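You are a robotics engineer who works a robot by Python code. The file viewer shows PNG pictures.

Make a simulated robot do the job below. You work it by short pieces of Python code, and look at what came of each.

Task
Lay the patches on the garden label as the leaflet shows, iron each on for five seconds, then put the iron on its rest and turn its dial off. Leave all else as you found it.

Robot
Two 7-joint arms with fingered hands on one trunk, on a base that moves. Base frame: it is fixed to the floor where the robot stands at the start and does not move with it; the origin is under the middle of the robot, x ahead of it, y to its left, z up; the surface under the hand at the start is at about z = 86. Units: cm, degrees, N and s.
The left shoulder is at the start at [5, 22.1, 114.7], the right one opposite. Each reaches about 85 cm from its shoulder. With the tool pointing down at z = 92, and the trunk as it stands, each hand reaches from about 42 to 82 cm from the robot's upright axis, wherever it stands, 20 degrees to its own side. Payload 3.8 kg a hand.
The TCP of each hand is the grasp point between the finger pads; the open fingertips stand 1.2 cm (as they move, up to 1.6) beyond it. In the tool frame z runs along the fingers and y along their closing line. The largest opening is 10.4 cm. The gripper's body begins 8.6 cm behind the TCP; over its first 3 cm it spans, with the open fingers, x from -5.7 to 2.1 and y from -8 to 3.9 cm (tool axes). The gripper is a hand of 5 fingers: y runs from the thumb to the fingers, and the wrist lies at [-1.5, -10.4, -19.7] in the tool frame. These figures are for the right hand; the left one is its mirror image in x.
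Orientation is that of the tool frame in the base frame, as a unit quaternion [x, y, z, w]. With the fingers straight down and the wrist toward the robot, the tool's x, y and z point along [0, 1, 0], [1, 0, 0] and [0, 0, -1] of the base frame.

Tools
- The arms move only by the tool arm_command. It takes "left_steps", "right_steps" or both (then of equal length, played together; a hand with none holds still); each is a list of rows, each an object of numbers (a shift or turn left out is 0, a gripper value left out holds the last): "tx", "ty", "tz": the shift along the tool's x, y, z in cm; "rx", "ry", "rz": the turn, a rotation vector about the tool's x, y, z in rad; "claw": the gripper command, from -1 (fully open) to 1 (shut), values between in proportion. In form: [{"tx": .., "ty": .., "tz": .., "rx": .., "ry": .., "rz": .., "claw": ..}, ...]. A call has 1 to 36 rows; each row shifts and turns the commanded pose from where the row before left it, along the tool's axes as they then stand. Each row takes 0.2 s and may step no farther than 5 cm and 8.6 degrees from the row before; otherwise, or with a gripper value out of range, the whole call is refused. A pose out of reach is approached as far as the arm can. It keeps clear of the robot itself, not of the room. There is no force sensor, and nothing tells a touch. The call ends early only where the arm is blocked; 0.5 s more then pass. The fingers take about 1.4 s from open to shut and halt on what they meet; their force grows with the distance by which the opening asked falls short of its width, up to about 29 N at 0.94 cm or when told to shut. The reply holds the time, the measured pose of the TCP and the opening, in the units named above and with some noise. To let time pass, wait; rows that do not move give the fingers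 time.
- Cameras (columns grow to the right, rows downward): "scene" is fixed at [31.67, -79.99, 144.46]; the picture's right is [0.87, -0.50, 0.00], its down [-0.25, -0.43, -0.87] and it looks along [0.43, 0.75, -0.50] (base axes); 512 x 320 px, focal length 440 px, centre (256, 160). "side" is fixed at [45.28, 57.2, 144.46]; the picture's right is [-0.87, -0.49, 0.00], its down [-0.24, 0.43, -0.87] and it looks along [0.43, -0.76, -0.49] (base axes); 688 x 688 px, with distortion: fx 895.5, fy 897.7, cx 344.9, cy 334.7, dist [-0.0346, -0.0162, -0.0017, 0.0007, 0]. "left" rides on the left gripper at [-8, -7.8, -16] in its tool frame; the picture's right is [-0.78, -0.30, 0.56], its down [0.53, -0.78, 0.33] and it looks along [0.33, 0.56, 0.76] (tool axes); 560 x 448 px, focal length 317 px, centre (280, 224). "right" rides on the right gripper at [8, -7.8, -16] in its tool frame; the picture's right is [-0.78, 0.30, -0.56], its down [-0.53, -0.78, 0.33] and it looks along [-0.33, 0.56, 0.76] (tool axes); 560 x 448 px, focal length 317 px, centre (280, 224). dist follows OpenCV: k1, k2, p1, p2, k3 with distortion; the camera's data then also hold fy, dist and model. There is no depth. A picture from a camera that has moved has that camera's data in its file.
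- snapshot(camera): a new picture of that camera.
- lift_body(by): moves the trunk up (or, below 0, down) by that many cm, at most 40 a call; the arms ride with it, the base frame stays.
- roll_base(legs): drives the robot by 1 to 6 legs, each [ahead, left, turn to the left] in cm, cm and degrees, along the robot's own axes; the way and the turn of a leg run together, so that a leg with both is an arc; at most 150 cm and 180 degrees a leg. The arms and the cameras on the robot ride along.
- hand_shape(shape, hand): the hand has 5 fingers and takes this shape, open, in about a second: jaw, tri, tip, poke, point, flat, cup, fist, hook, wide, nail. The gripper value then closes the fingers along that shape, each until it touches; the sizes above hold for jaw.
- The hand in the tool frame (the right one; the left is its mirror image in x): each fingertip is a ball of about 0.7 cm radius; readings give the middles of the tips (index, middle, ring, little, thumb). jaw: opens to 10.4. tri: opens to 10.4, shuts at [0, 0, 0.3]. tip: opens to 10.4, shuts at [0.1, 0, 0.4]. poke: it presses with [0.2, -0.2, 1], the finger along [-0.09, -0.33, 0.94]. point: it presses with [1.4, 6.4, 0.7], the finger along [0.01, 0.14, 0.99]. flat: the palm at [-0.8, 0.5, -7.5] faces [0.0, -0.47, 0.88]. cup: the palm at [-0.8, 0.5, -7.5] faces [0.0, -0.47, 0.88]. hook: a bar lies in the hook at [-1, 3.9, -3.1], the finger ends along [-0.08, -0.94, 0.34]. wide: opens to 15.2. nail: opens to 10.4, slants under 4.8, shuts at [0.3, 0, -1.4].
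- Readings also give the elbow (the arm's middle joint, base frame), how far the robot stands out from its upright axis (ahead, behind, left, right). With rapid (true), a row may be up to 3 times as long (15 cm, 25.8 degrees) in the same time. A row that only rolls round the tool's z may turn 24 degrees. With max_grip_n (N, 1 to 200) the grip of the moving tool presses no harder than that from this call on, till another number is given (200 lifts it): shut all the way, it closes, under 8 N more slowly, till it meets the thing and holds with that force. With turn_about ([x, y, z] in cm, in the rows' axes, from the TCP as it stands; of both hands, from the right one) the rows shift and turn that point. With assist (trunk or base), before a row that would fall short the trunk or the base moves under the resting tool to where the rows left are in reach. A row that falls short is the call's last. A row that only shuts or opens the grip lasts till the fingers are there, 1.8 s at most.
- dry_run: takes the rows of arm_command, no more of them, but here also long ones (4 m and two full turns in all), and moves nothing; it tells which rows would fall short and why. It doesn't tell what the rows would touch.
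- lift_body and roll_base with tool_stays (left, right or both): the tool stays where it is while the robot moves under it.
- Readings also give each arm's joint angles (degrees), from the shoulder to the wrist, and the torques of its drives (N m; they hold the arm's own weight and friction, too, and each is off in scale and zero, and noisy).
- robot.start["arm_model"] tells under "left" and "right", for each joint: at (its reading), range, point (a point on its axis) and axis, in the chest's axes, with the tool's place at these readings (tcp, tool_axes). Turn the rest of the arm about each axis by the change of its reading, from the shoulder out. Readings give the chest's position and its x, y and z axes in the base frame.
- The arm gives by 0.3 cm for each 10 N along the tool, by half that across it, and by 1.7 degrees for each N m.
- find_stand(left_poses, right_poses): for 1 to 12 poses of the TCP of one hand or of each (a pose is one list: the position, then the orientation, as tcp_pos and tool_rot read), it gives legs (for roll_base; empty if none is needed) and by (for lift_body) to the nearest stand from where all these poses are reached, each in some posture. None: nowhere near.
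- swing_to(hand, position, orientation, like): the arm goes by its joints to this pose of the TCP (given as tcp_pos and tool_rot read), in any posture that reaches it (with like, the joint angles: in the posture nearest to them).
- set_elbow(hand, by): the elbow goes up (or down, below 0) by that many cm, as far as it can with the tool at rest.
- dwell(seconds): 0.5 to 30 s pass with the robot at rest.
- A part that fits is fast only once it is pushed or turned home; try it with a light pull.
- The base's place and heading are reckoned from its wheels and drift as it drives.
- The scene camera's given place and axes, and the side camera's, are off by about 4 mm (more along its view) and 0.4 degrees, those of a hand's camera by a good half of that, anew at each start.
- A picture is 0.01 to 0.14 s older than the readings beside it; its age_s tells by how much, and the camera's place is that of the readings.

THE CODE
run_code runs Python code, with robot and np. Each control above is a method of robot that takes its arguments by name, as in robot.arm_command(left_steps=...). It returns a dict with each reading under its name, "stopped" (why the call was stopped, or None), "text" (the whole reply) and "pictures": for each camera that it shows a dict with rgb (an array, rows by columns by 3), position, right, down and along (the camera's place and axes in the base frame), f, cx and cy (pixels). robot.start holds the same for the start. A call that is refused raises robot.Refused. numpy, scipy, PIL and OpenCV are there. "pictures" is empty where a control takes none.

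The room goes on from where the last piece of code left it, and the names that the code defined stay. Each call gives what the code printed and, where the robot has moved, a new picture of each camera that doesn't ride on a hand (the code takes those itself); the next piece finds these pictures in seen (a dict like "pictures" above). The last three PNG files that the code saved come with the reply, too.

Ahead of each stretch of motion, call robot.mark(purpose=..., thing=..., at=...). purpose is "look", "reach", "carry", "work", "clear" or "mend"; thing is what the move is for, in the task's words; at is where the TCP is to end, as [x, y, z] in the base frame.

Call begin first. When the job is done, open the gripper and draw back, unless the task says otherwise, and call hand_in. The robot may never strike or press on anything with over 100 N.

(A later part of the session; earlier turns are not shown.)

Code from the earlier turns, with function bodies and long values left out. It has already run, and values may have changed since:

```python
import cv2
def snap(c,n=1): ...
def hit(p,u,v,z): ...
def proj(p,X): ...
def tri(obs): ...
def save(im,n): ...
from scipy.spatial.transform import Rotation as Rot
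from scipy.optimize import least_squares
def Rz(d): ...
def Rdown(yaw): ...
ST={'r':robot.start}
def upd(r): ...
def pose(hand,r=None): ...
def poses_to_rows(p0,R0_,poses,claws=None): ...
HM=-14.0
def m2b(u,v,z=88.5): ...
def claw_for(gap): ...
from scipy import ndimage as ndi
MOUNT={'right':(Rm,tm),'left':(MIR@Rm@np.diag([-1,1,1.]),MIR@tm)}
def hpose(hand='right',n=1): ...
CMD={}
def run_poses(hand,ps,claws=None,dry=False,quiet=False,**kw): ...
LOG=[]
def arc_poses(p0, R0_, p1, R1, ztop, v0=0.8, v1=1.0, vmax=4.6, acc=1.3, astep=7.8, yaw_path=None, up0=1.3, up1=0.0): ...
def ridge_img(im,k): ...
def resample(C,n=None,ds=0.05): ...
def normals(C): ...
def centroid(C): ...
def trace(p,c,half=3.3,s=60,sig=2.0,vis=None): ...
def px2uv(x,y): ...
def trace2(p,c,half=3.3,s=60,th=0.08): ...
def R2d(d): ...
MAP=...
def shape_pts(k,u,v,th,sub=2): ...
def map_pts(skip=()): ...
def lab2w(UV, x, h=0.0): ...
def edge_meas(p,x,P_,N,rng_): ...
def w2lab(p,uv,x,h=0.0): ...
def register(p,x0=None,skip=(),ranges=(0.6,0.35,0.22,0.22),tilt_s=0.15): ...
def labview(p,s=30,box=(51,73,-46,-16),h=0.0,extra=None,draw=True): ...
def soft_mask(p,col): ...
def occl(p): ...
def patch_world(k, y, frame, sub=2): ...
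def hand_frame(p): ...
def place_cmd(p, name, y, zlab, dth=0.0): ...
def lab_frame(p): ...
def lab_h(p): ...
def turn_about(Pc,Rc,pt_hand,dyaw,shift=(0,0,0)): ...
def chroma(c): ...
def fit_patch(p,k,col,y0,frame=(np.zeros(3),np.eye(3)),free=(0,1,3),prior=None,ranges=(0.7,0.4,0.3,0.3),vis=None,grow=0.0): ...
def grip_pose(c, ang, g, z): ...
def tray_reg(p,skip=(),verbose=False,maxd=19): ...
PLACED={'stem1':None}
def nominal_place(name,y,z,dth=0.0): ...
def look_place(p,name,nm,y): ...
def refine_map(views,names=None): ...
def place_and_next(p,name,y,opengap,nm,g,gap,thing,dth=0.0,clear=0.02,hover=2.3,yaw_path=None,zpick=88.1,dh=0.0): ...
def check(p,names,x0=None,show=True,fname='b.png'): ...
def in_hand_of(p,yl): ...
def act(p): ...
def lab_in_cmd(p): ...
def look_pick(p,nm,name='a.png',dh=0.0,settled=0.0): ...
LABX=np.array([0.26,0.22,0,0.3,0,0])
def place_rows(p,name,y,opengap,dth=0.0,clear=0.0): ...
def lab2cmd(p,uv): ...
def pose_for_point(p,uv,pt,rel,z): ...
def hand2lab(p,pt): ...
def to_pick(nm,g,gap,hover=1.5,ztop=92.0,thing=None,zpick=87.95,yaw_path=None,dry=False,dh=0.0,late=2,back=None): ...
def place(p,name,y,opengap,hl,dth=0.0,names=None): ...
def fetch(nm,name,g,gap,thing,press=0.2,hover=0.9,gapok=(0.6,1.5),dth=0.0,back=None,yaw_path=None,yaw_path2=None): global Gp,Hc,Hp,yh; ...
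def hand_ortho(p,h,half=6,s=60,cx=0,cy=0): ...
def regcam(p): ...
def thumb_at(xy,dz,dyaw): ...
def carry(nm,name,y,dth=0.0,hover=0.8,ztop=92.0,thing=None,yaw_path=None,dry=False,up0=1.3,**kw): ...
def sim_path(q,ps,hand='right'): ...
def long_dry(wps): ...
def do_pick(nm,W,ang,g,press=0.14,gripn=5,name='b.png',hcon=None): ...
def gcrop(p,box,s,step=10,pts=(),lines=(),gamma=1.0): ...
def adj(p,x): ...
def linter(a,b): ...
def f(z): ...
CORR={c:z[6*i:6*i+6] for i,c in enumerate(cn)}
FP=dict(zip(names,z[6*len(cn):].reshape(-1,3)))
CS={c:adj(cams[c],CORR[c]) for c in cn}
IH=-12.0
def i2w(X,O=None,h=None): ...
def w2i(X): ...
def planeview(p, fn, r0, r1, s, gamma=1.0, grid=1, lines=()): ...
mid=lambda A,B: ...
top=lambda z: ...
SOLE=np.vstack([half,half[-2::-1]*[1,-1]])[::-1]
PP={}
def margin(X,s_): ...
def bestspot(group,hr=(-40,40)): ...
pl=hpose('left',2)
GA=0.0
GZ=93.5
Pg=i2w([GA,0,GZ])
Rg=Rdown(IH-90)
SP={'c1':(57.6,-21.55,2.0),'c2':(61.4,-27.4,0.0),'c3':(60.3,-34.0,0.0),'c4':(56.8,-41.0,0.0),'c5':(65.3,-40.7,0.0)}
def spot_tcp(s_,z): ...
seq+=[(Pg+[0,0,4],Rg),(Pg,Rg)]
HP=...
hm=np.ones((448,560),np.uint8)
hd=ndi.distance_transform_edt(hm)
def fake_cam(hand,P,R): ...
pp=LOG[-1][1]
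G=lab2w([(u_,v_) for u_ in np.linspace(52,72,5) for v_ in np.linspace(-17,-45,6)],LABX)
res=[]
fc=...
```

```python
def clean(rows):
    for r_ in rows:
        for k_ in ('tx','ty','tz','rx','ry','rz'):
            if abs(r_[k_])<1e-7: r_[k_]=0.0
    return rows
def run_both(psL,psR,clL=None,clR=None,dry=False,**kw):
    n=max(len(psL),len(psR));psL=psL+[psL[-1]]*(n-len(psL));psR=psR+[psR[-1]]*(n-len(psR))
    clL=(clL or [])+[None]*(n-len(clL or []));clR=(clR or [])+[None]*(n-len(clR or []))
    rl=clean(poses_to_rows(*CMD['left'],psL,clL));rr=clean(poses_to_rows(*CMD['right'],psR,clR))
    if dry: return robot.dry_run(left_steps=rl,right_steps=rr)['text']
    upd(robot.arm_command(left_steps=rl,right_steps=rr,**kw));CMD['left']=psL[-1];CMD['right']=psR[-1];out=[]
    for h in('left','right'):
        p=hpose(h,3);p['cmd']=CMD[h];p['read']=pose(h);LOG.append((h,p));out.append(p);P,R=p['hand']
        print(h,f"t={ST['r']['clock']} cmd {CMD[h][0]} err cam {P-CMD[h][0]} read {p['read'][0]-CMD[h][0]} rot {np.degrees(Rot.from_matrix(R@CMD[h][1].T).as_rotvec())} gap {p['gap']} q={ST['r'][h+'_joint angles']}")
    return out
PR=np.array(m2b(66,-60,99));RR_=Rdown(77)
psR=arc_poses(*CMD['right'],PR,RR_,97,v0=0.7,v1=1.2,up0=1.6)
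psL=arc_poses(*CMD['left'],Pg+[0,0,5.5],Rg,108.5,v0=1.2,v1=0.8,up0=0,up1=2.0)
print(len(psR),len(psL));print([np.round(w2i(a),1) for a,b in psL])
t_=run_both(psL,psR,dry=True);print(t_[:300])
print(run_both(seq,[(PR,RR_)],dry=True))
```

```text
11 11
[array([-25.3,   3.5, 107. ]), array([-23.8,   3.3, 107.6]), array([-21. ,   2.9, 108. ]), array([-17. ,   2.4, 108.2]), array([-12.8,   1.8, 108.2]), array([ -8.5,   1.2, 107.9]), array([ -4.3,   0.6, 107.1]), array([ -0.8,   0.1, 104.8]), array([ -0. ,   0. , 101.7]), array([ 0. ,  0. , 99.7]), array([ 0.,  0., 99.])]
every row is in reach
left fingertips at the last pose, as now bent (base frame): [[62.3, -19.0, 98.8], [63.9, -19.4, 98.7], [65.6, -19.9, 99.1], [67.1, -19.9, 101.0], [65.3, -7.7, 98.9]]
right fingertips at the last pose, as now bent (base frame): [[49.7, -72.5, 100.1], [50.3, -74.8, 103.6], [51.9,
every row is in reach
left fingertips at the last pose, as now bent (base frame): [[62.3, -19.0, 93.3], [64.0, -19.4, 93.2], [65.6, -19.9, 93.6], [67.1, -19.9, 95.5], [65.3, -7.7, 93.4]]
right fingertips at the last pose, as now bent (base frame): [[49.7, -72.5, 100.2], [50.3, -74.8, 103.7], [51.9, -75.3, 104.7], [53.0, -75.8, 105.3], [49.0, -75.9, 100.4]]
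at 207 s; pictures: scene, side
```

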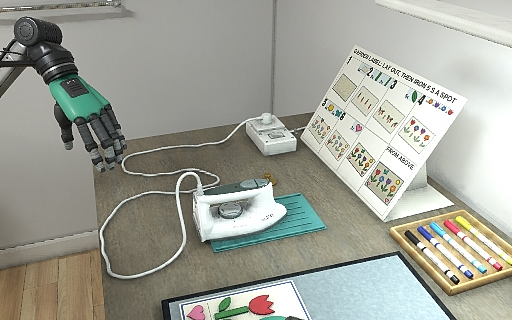

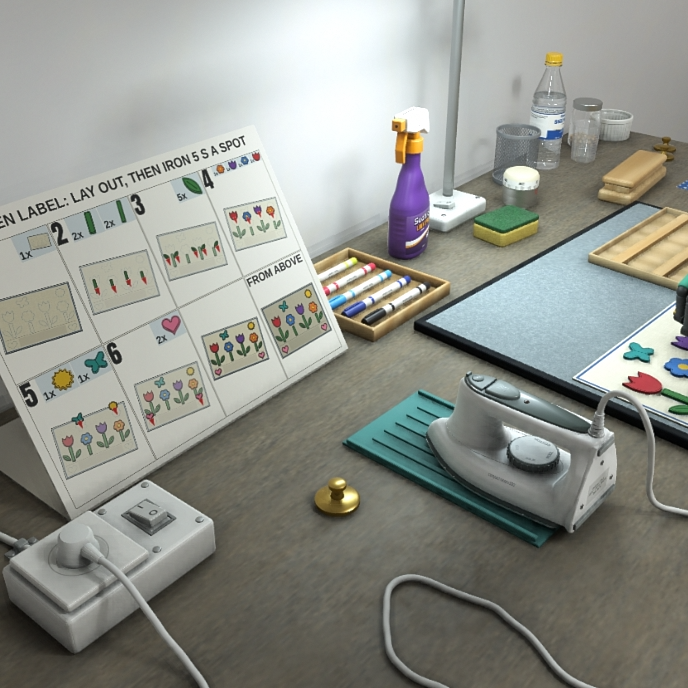

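```python
robot.mark(purpose='reach',thing='iron',at=[float(x) for x in Pg])
pl,pr=run_both(psL,psR,[claw_for(6.0)]*len(psL),None)
print(pl['tips'])
check(pr,list(MAP),fname='b.png')
save(np.hstack([cv2.resize(pl['rgb'],(700,560),interpolation=cv2.INTER_CUBIC),cv2.resize(pr['rgb'],(700,560),interpolation=cv2.INTER_CUBIC)]),'a.png')
```

```text
left t=209.5 cmd [ 64.16 -13.48  99.  ] err cam [-0.165  0.089  0.09 ] read [-0.14  0.18  0.  ] rot [ 0.094 -0.229  0.129] gap 6.01 q=[-62.7, 140.8, 59.1, 55.5, 149.7, -85.5, -94.7]
right t=209.5 cmd [ 49.524 -74.185  99.   ] err cam [-0.01  -0.201 -0.349] read [ 0.116 -0.225 -0.19 ] rot [0.068 0.035 0.263] gap 1.81 q=[83.3, 86.7, -68.4, 100.1, 123.7, -80.3, -64.7]
[[-0.68  3.78  0.41]
 [ 1.15  3.68  0.43]
 [ 2.72  3.75 -0.09]
 [ 4.19  3.65 -1.07]
 [-0.03 -3.85  0.38]]
reg (array([ 0.479,  0.075, -0.252,  0.272, -0.189, -0.099]), np.int64(601), np.float64(0.006692889883346839)) label h -11.45
  stem1: du 0.31 dv -0.18 dth -0.6 seen 0.59 res 0.18
  stem2: du 0.03 dv -0.25 dth 1.4 seen 0.98 res 0.32
  stem3: du 0.07 dv -0.09 dth -1.7 seen 0.66 res 0.26
  stem4: du -0.02 dv 0.09 dth -1.1 seen 0.61 res 0.12
  leaf1: du 0.02 dv -0.34 dth 8.8 seen 0.54 res 0.11
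  leaf2: du -0.06 dv -0.05 dth -5.1 seen 0.62 res 0.08
  leaf3: du -0.06 dv -0.23 dth 1.3 seen 0.84 res 0.16
  leaf4: du -0.06 dv 0.05 dth -3.5 seen 0.67 res 0.09
  leaf5: du 0.00 dv -0.06 dth -0.4 seen 0.62 res 0.11
  red: du 0.00 dv 0.02 dth -2.4 seen 0.98 res 0.31
  blue: du -0.09 dv -0.10 dth -0.9 seen 0.38 res 0.2
  purple: du 0.11 dv -0.02 dth 0.0 seen 0.45 res 0.19
  orange: du 0.11 dv -0.10 dth -0.1 seen 1.0 res 0.24
  fly: du -0.03 dv -0.12 dth -0.8 seen 0.62 res 0.32
  sun: du 0.13 dv -0.06 dth 0.5 seen 0.98 res 0.22
  heart1: du -0.00 dv -0.22 dth -0.1 seen 0.91 res 0.14
  heart2: du -0.02 dv 0.04 dth 1.1 seen 0.84 res 0.06
at 210 s; pictures: scene, side, b.png, a.png
```

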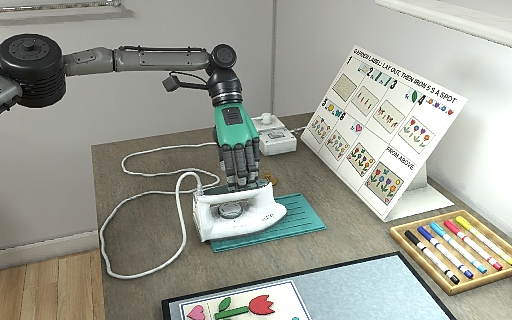

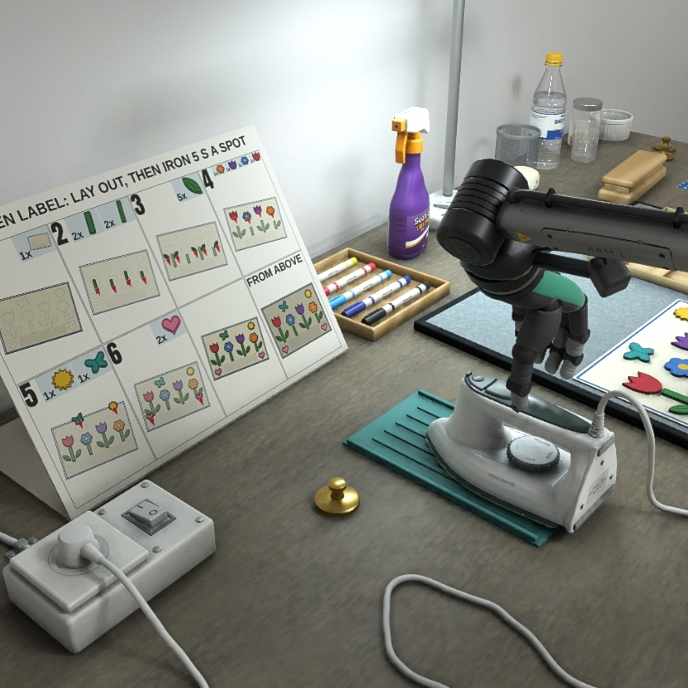

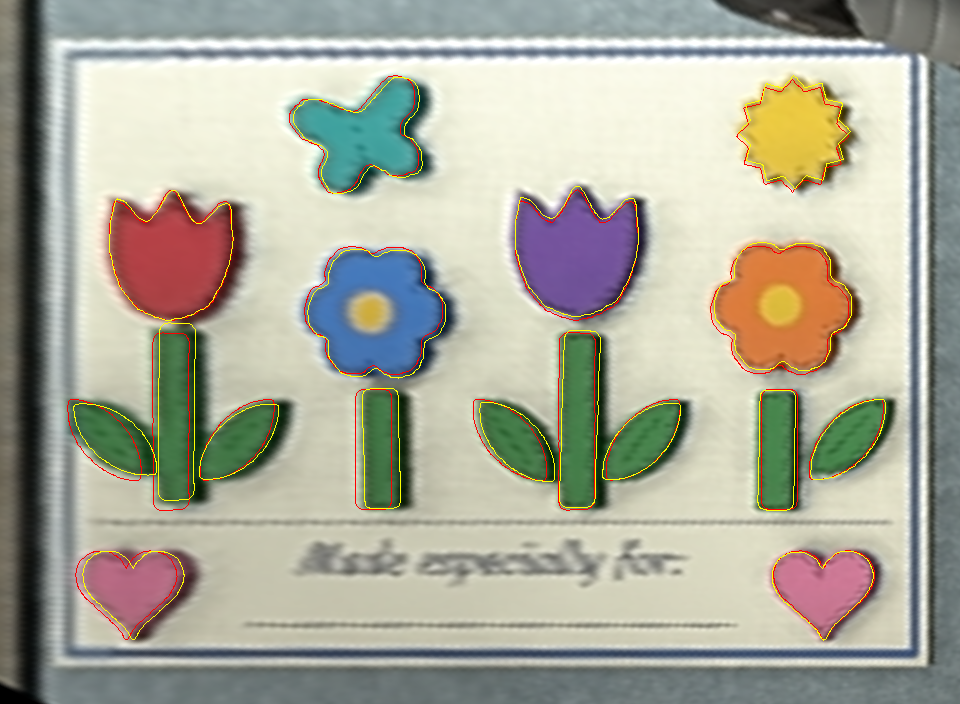

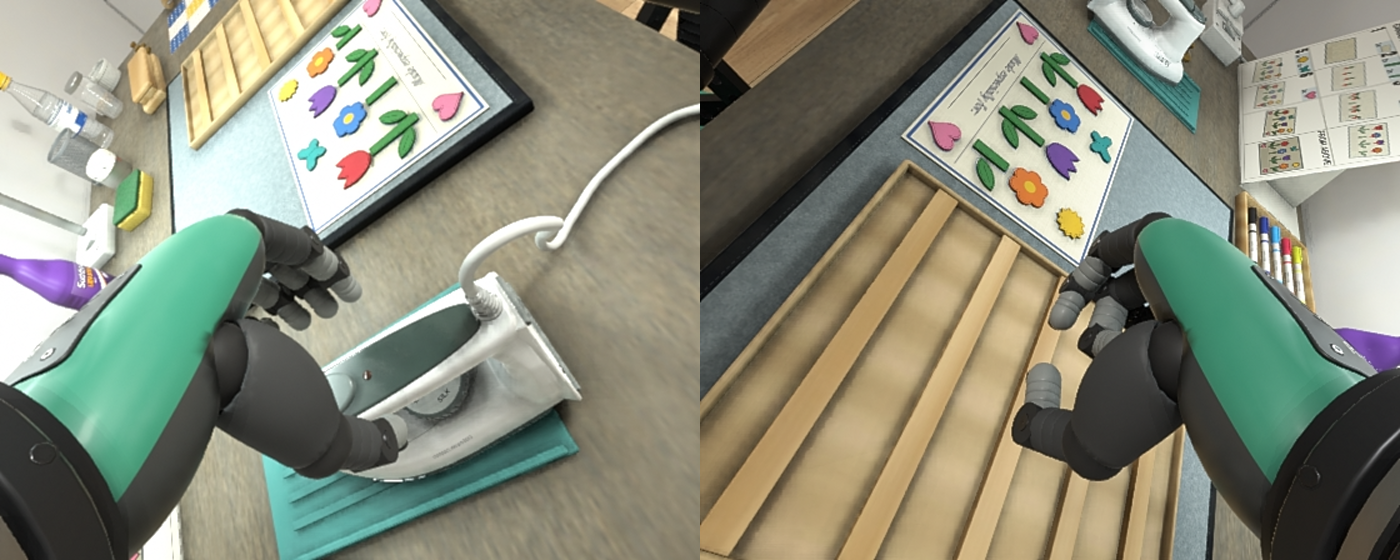

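```python
ZS=86.2
th_=np.radians(np.arange(0,361,10))
def iron_lines(T=i2w):
    sole=np.c_[np.vstack([SOLE,SOLE[:1]]),np.full(len(SOLE)+1,ZS)]
    dial=np.c_[2.3*np.cos(th_),2.3*np.sin(th_),np.full(len(th_),90.6)]
    hb=np.array([[-4,1.45,94.4],[4,1.45,94.4]]);ax=np.array([[-6,0,95.56],[8,0,95.56]])
    return [T(sole),T(dial),T(hb),T(hb*[1,-1,1]),T(ax)]
IF={n:w2i(FP[n]) for n in ('lamp','st','sl','sr','ptr','knob','dial')}
for n in IF:
    if n in('lamp','st','knob','dial'): IF[n][1]=0
tipsW=lambda p:p['hand'][0]+p['tips']@p['hand'][1].T
save(gcrop(pl,(220,170,490,430),4,pts=[i2w(x) for x in IF.values()]+list(tipsW(pl)),lines=iron_lines(),step=20),'a.png')
save(gcrop(pl,(280,270,400,370),9,step=10),'b.png')
print(w2i(tipsW(pl)), w2i(pl['position']))
SD2=adj(snap('side',4),CORR['SD']);SC2=adj(snap('scene',4),CORR['SC'])
save(np.hstack([gcrop(SD2,(470,270,630,480),4,pts=list(tipsW(pl)),step=20)[:800],gcrop(SC2,(190,110,290,230),7,pts=list(tipsW(pl)),step=20)[:800]]),'c.png')
```

```text
[[ -0.85   -3.727  98.668]
 [  0.98   -3.623  98.655]
 [  2.548  -3.691  99.181]
 [  4.015  -3.59  100.166]
 [ -0.217   3.904  98.719]] [ -8.294   7.806 115.04 ]
at 210 s; pictures: a.png, b.png, c.png
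```

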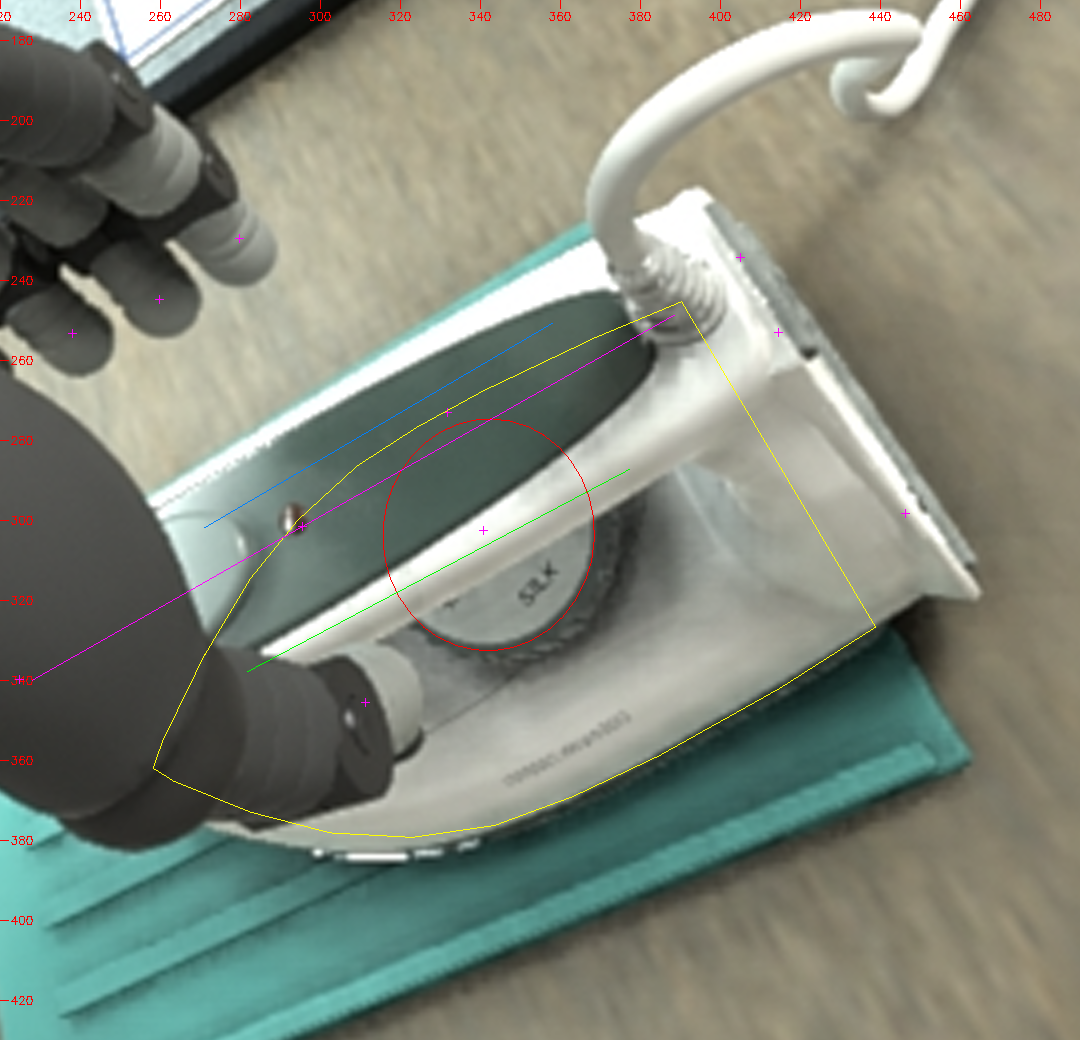

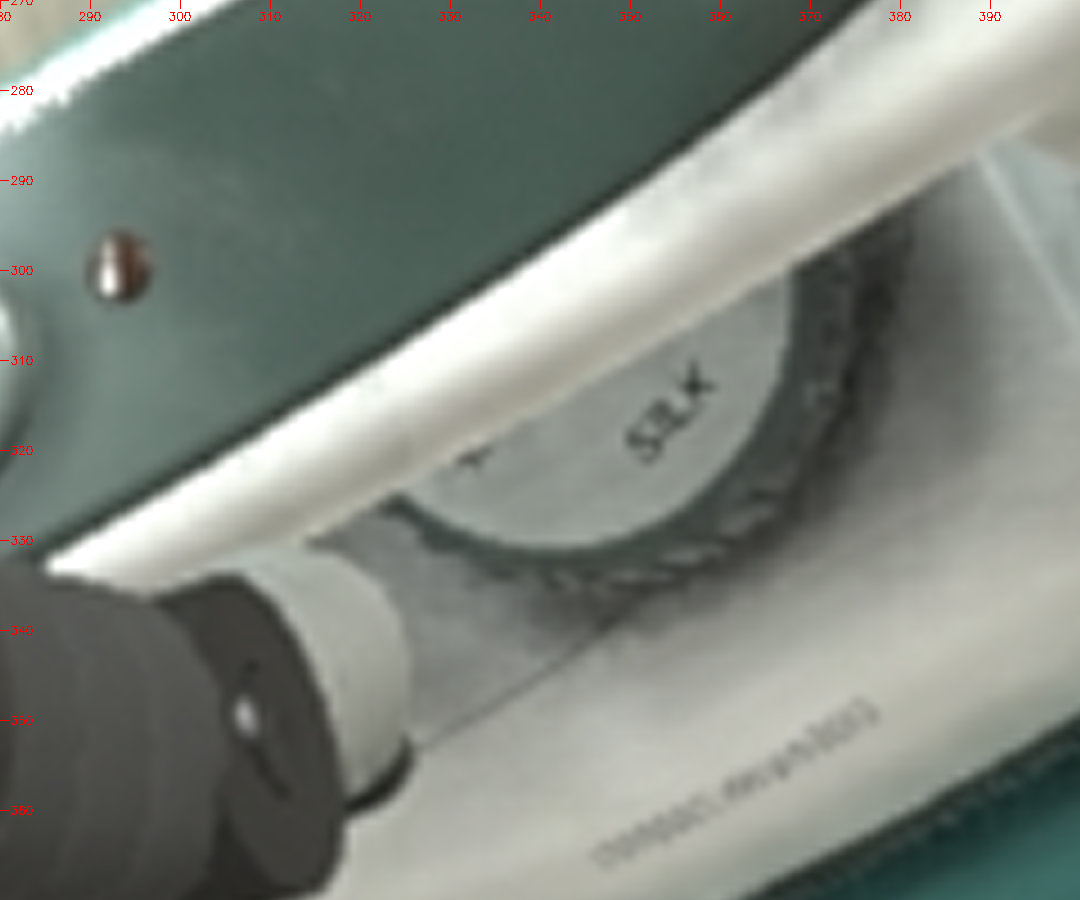

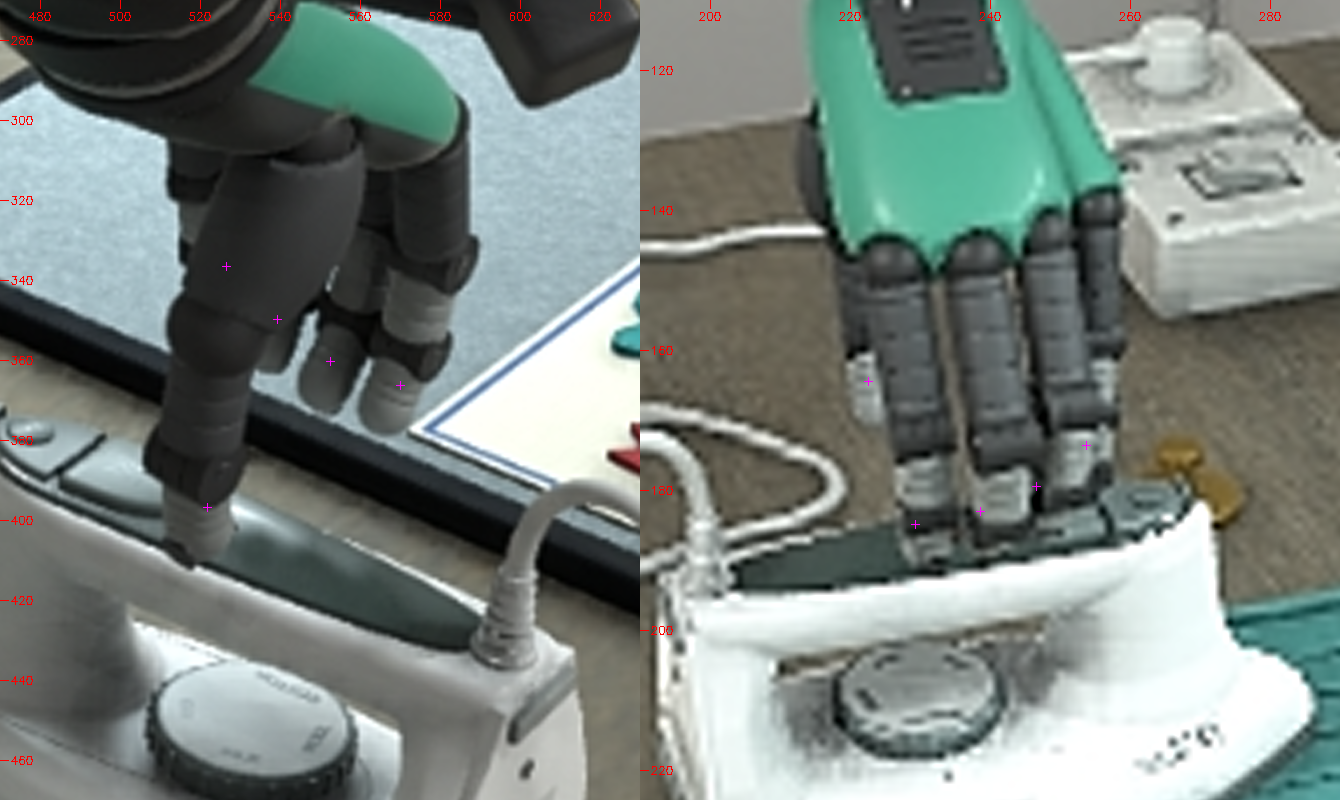

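```python
GA=1.1;GZ=93.55
Pg=i2w([GA+0.1,-0.12,GZ]);P0=CMD['left'][0]
robot.mark(purpose='reach',thing='iron',at=[float(x) for x in Pg])
ps=[(P0+(Pg-P0)*[0.6,0.6,0.22],Rg),(P0+(Pg-P0)*[1,1,0.55],Rg),(P0+(Pg-P0)*[1,1,0.85],Rg),(Pg,Rg),(Pg,Rg),(Pg,Rg)]
print(run_poses('left',ps,dry=True)[:80])
pg=run_poses('left',ps,[None]*5+[1.0],max_grip_n=200)
print(pg['tips']);print(w2i(tipsW(pg)));print(ST['r']['left_joint torques'],ST['r']['stopped'])
save(gcrop(pg,(220,120,520,430),3.4,pts=[i2w(x) for x in IF.values()]+list(tipsW(pg)),lines=iron_lines(),step=20),'a.png')
SD2=adj(snap('side',4),CORR['SD']);SC2=adj(snap('scene',4),CORR['SC'])
save(np.hstack([gcrop(SD2,(420,330,630,540),3.8,pts=[i2w(x) for x in IF.values()],step=20)[:790],gcrop(SC2,(185,140,295,255),7,pts=[i2w(x) for x in IF.values()],step=20)[:790]]),'c.png')
```

```text
every row is in reach
left fingertips at the last pose, as now bent (base frame)
t=212.6 cmd [ 65.309 -13.847  93.55 ] yaw -102.0 | err cam [-0.078 -0.093  0.065] read [-0.049  0.107  0.02 ] rot [ 0.003 -0.232  0.095] gap 2.22 tips [-0.59  1.7   0.37 -0.03 -2.43  0.31] q=[-67.5, 145.5, 52.5, 50.2, 155.9, -81.2, -101.2]
[[-0.59  1.7   0.37]
 [ 1.1   1.24  0.42]
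 [ 2.71  2.38  0.01]
 [ 4.2   4.33 -1.31]
 [-0.03 -2.43  0.31]]
[[ 0.557 -1.928 93.241]
 [ 2.246 -1.465 93.198]
 [ 3.857 -2.603 93.614]
 [ 5.345 -4.551 94.938]
 [ 1.11   2.203 93.307]]
[21.25, 2.37, 5.28, -1.72, 0.33, -0.26, -0.05] None
at 213 s; pictures: scene, side, a.png, c.png
```

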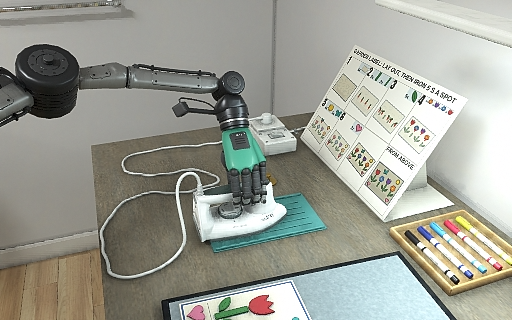

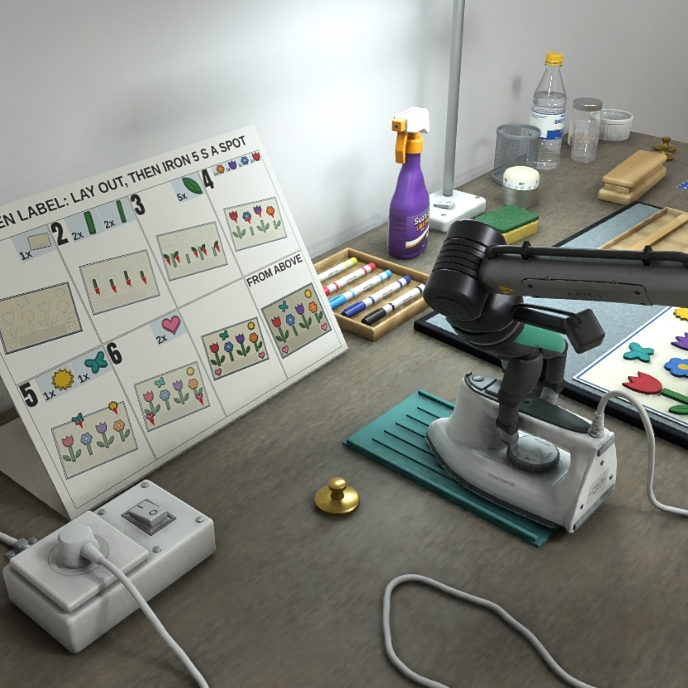

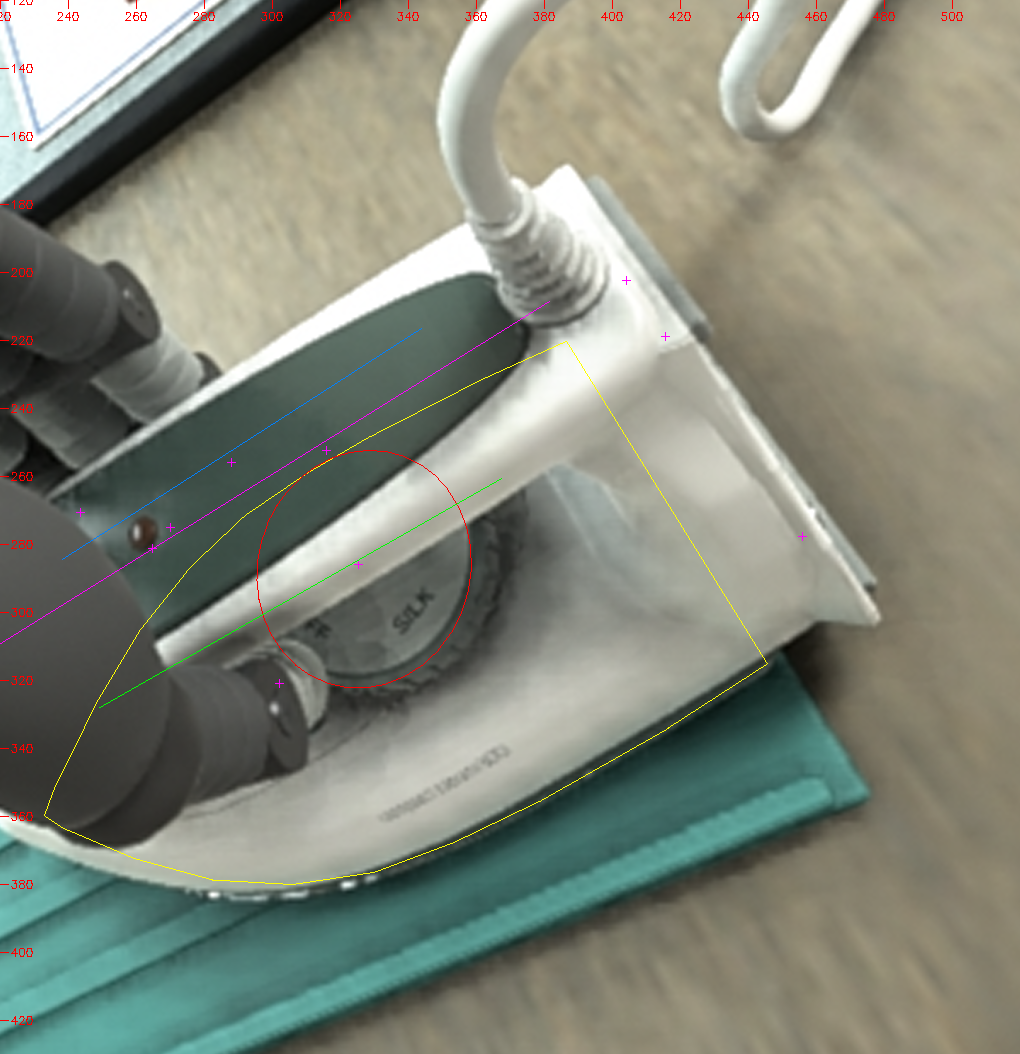

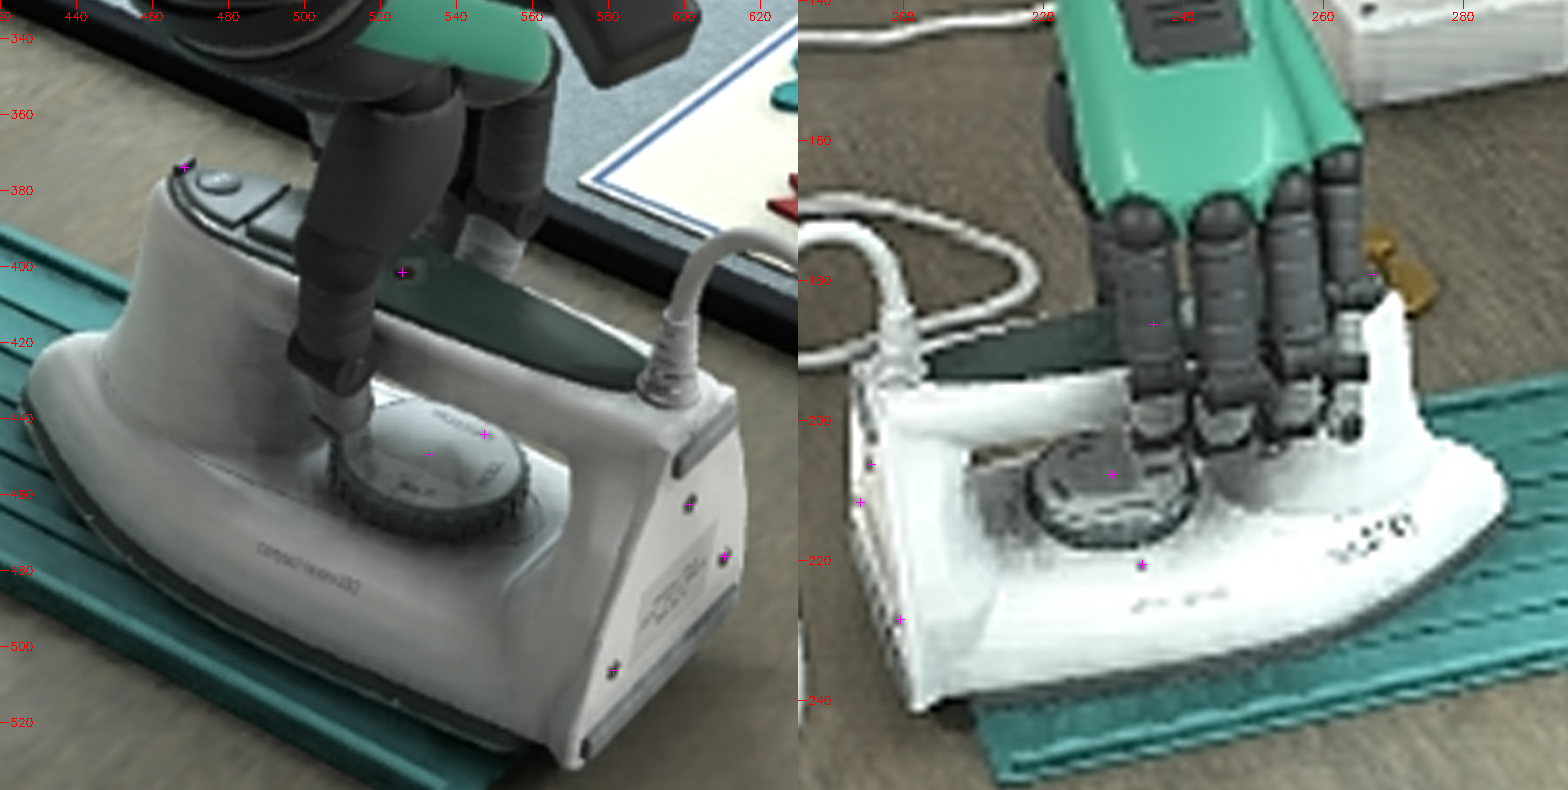

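```python
REFPX={'lamp':((262,276.3),95.56),'htr':((386.5,170),95.1),'hbl':((476,302),87.4),'silk':((341.5,299.5),90.6),'txt1':((338,357),88.5),'txt2':((364,343),88.5),'foot':((426.5,218),94.6),'sleeve':((381,212),95.7),'foot2':((475,291),87.5),'crook':((383,258),92.0),'dialrim':((352,318),90.3),'inlay':((363,202),95.4)}
REF3={n_:hit(pg,u_,v_,z_) for n_,((u_,v_),z_) in REFPX.items()}
print({n_:np.round(w2i(x),1).tolist() for n_,x in REF3.items()})
def gray(p): return cv2.cvtColor(p['rgb'],cv2.COLOR_RGB2GRAY).astype(np.float32)
def match(g0,g1,uv,hw=8,sr=16,guess=None):
    gs=uv if guess is None else guess
    up_=4
    def patch(g,c,h):
        o=np.arange(-h*up_,h*up_+1)/up_;return cv2.remap(g,*np.meshgrid((c[0]+o).astype(np.float32),(c[1]+o).astype(np.float32)),cv2.INTER_CUBIC)
    r=cv2.matchTemplate(patch(g1,gs,hw+sr),patch(g0,uv,hw),cv2.TM_CCOEFF_NORMED);_,mx,_,loc=cv2.minMaxLoc(r)
    return np.array(gs)+np.array(loc)/up_-sr,mx
def iron_rel(p,x0=np.zeros(6),sr=14,show=None):
    # motion of the iron relative to the hand since the grasp, in the world axes at the grasp: shift at the TCP, rotvec (deg) in iron axes
    g0,g1=gray(pg),gray(p);C=pg['hand'][0];A=Rz(IH)
    mv=lambda x,X:(X-C)@Rot.from_rotvec(A@np.radians(x[3:])).as_matrix().T+C+A@x[:3]
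    X=np.array(list(REF3.values()));U=np.array([v_[0] for v_ in REFPX.values()],float);x=np.array(x0,float)
    for it in range(2):
        G_=proj(pg,mv(x,X));M=[match(g0,g1,u_,sr=sr if it==0 else 3,guess=g_) for u_,g_ in zip(U,G_)];V=np.array([m[0] for m in M]);w=np.array([np.clip((m[1]-0.6)/0.3,0,1) for m in M])
        s=least_squares(lambda y:np.r_[((proj(pg,mv(y,X))-V)*w[:,None]).ravel()/0.4,y[:3]/0.25,y[3:]/5],x,loss='cauchy');x=s.x
    if show:
        im=gcrop(p,(220,120,520,430),3,step=0)
        for u_,v_,g_ in zip(U,V,proj(pg,mv(x,X))):
            for c_,col in((u_,(0,0,255)),(v_,(255,0,0)),(g_,(0,255,0))): cv2.drawMarker(im,tuple(np.round((c_-[220,120])*3).astype(int)),col,cv2.MARKER_CROSS,7,1)
        save(im,show)
    Ph,Rh=p['hand'];P0_,R0h=pg['hand']
    T=lambda Xi:((mv(x,i2w(Xi))-P0_)@R0h)@Rh.T+Ph
    return x,T,np.round(w,1),np.round(np.linalg.norm(proj(pg,mv(x,X))-V,axis=1),1)
def iron_state(T):
    O=T(np.array([[0,0,ZS],[1,0,ZS],[0,1,ZS]]));ea,eb=O[1]-O[0],O[2]-O[0]
    return O[0],np.array([ea,eb,np.cross(ea,eb)]).T,dict(head=round(float(np.degrees(np.arctan2(ea[1],ea[0]))),2),nose_up=round(float(np.degrees(np.arcsin(ea[2]))),2),left_up=round(float(np.degrees(np.arcsin(eb[2]))),2))
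P1,R1=spot_tcp(SP['c1'],95.0)
robot.mark(purpose='carry',thing='iron',at=[float(x) for x in P1])
ps=[(Pg+[0,0,z_],Rg) for z_ in (0.4,1.2,2.3,3.2,3.6)]
p1=run_poses('left',ps)
print(p1['tips']);print(ST['r']['left_joint torques'],ST['r']['stopped'])
x,T,w,e=iron_rel(p1,show='a.png');print(x,w,e);print(iron_state(T)[::2])
SD2=adj(snap('side',4),CORR['SD']);SC2=adj(snap('scene',4),CORR['SC'])
save(np.hstack([gcrop(SD2,(420,310,630,520),3.8,pts=[T(x_) for x_ in IF.values()],lines=iron_lines(T)[:1],step=20)[:790],gcrop(SC2,(185,130,295,245),7,pts=[T(x_) for x_ in IF.values()],lines=iron_lines(T)[:1],step=20)[:790]]),'c.png')
```

```text
{'lamp': [1.4, -0.4, 95.6], 'htr': [-7.2, -2.0, 95.1], 'hbl': [-7.1, 4.2, 87.4], 'silk': [-0.7, 1.3, 90.6], 'txt1': [1.9, 3.9, 88.5], 'txt2': [-0.2, 3.8, 88.5], 'foot': [-7.4, 1.2, 94.6], 'sleeve': [-5.9, 0.2, 95.7], 'foot2': [-7.4, 3.6, 87.5], 'crook': [-4.4, 0.8, 92.0], 'dialrim': [-0.7, 2.5, 90.3], 'inlay': [-5.4, -1.0, 95.4]}
t=214.7 cmd [ 65.309 -13.847  97.15 ] yaw -102.0 | err cam [-0.117  0.019  0.176] read [ 0.041 -0.083  0.12 ] rot [-0.046 -0.171  0.146] gap 2.13 tips [-0.69  1.36  0.3  -0.02 -1.41  0.01] q=[-65.1, 144.1, 57.5, 50.8, 152.0, -85.0, -97.1]
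[[-0.69  1.36  0.3 ]
 [ 1.01  0.77  0.18]
 [ 2.82  1.96  0.07]
 [ 4.28  3.96 -1.14]
 [-0.02 -1.41  0.01]]
[25.56, 2.93, 8.69, -1.75, 1.39, -0.35, 0.01] None
[ 0.045 -0.073  0.428  8.9   -2.774 -0.097] [0.  1.  1.  0.8 1.  1.  0.9 0.8 1.  0.4 1.  1. ] [1.  0.1 1.6 0.5 0.6 0.3 0.6 0.7 0.1 4.3 2.  0.3]
(array([ 64.732, -12.405,  90.417]), {'head': -12.26, 'nose_up': 2.71, 'left_up': 8.84})
at 215 s; pictures: scene, side, a.png, c.png
```

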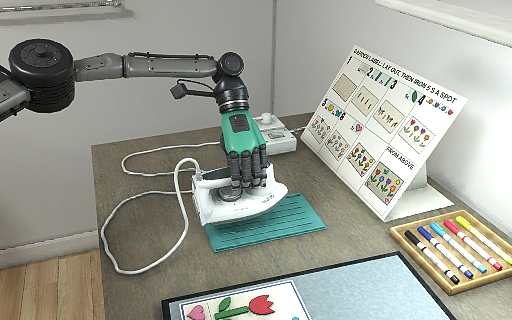

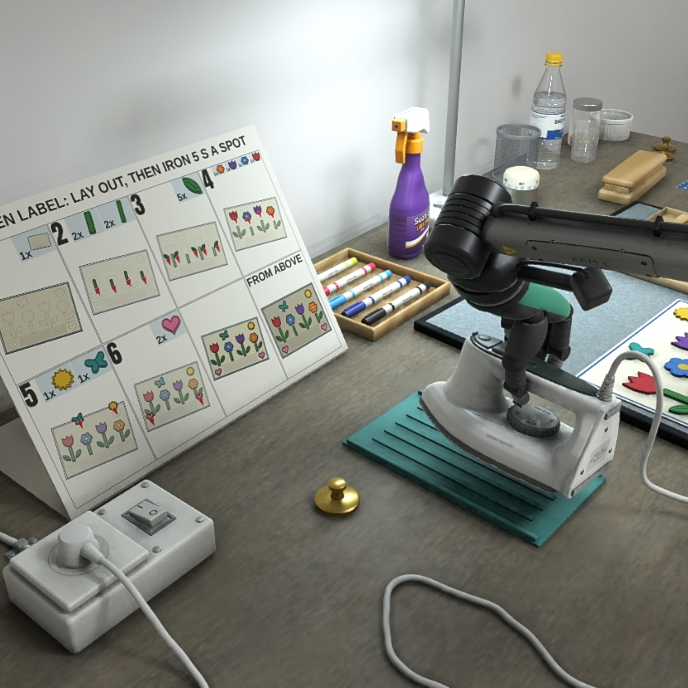

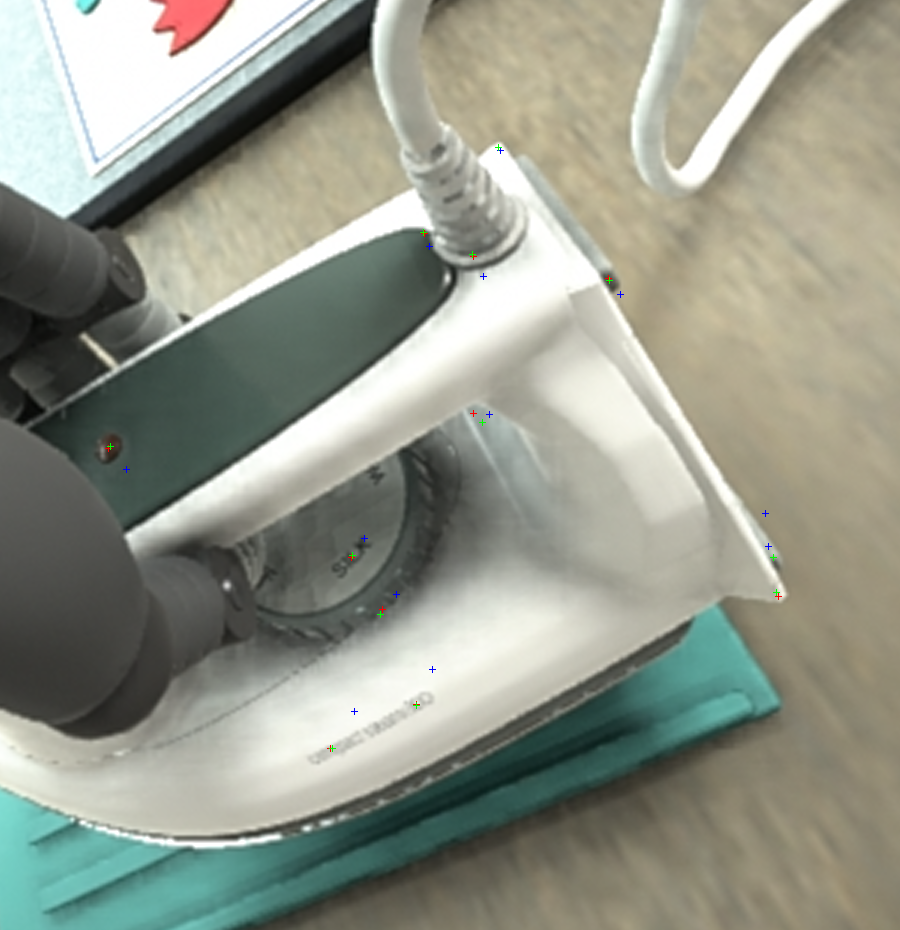

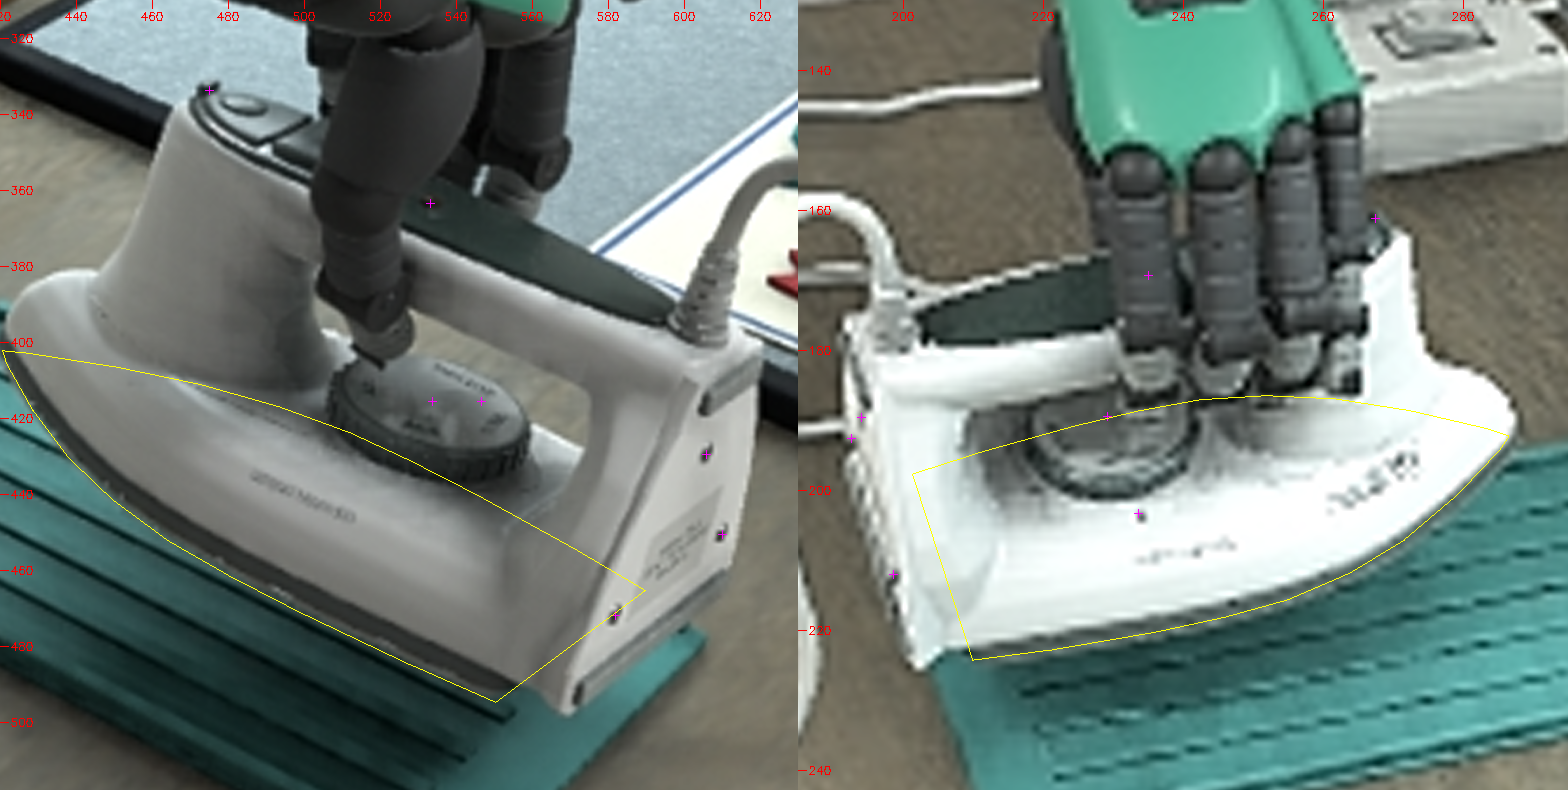

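```python
SDr,SCr=CS['SD'],CS['SC']
ex={'t1':[(SDr,488,473.6),(pg,331.5,361)],'t2':[(SDr,514.5,485.3),(pg,369.5,340)],'hbl':[(SDr,571,531),(pg,477.5,302.5)],
'logo':[(CS['3'],436.5,166),(CS['H'],452.5,205.5),(SCr,267,216.7),(CS['80'],451.5,97.8)],'hbr':[(SCr,202,241),(CS['H'],351,144.5),(CS['80'],380.5,46)],
'lampL':[(SDr,526,401.4),(pg,262,276.3),(SCr,235.6,186.6)],'footL':[(SDr,598,454.5),(pg,427.5,218)],'silk':[(SDr,530,458.8),(pg,341.5,299.5)]}
for n_,o in ex.items():
    X,e=tri(o);print(n_,np.round(w2i(X),2),e)
save(np.hstack([gcrop(SDr,(420,360,630,540),3.8,step=20)[:680],gcrop(SD2,(420,320,630,500),3.8,step=20)[:680]]),'a.png')
print(w2i(lab2w([[60,-25]],LABX)))
x0=LABX.copy();print(register(pl,x0,skip=list(PLACED)),register(pg,x0,skip=list(PLACED)),register(p1,x0,skip=list(PLACED)))
```

```text
t1 [ 2.32  4.   88.78] [array([0.3, 0.2]), array([-0.4,  0.3])]
t2 [-0.61  3.84 88.8 ] [array([0.7, 0.3]), array([-0.8,  0.7])]
hbl [-7.12  4.25 87.21] [array([1. , 0.1]), array([-0.9,  1.3])]
logo [ 7.05 -2.92 88.77] [array([0. , 0.3]), array([ 0.7, -0. ]), array([ 0.1, -0. ]), array([-0.6, -0.1])]
hbr [-6.83 -4.33 87.08] [array([0.5, 0.2]), array([1.7, 0.3]), array([-1.4, -1. ])]
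lampL [ 1.36 -0.19 95.6 ] [array([ 1. , -0.9]), array([1.5, 1.9]), array([0.4, 0.1])]
footL [-7.27  1.19 94.29] [array([ 2.6, -0.2]), array([-2. ,  4.4])]
silk [-0.55  1.27 90.43] [array([0.6, 0.3]), array([-0.7,  0.6])]
[[ -6.234 -27.032  87.35 ]]
(array([-0.771, 87.201,  0.518,  0.736, -0.   ,  0.   ]), np.int64(0), np.float64(nan)) (array([   21.848, -1995.998,     9.026,     0.583,     0.   ,    -0.   ]), np.int64(0), np.float64(nan)) (array([ 0.285,  0.562,  0.526,  0.766,  0.423, -0.079]), np.int64(363), np.float64(0.012537662861292303))
at 215 s; pictures: a.png
```

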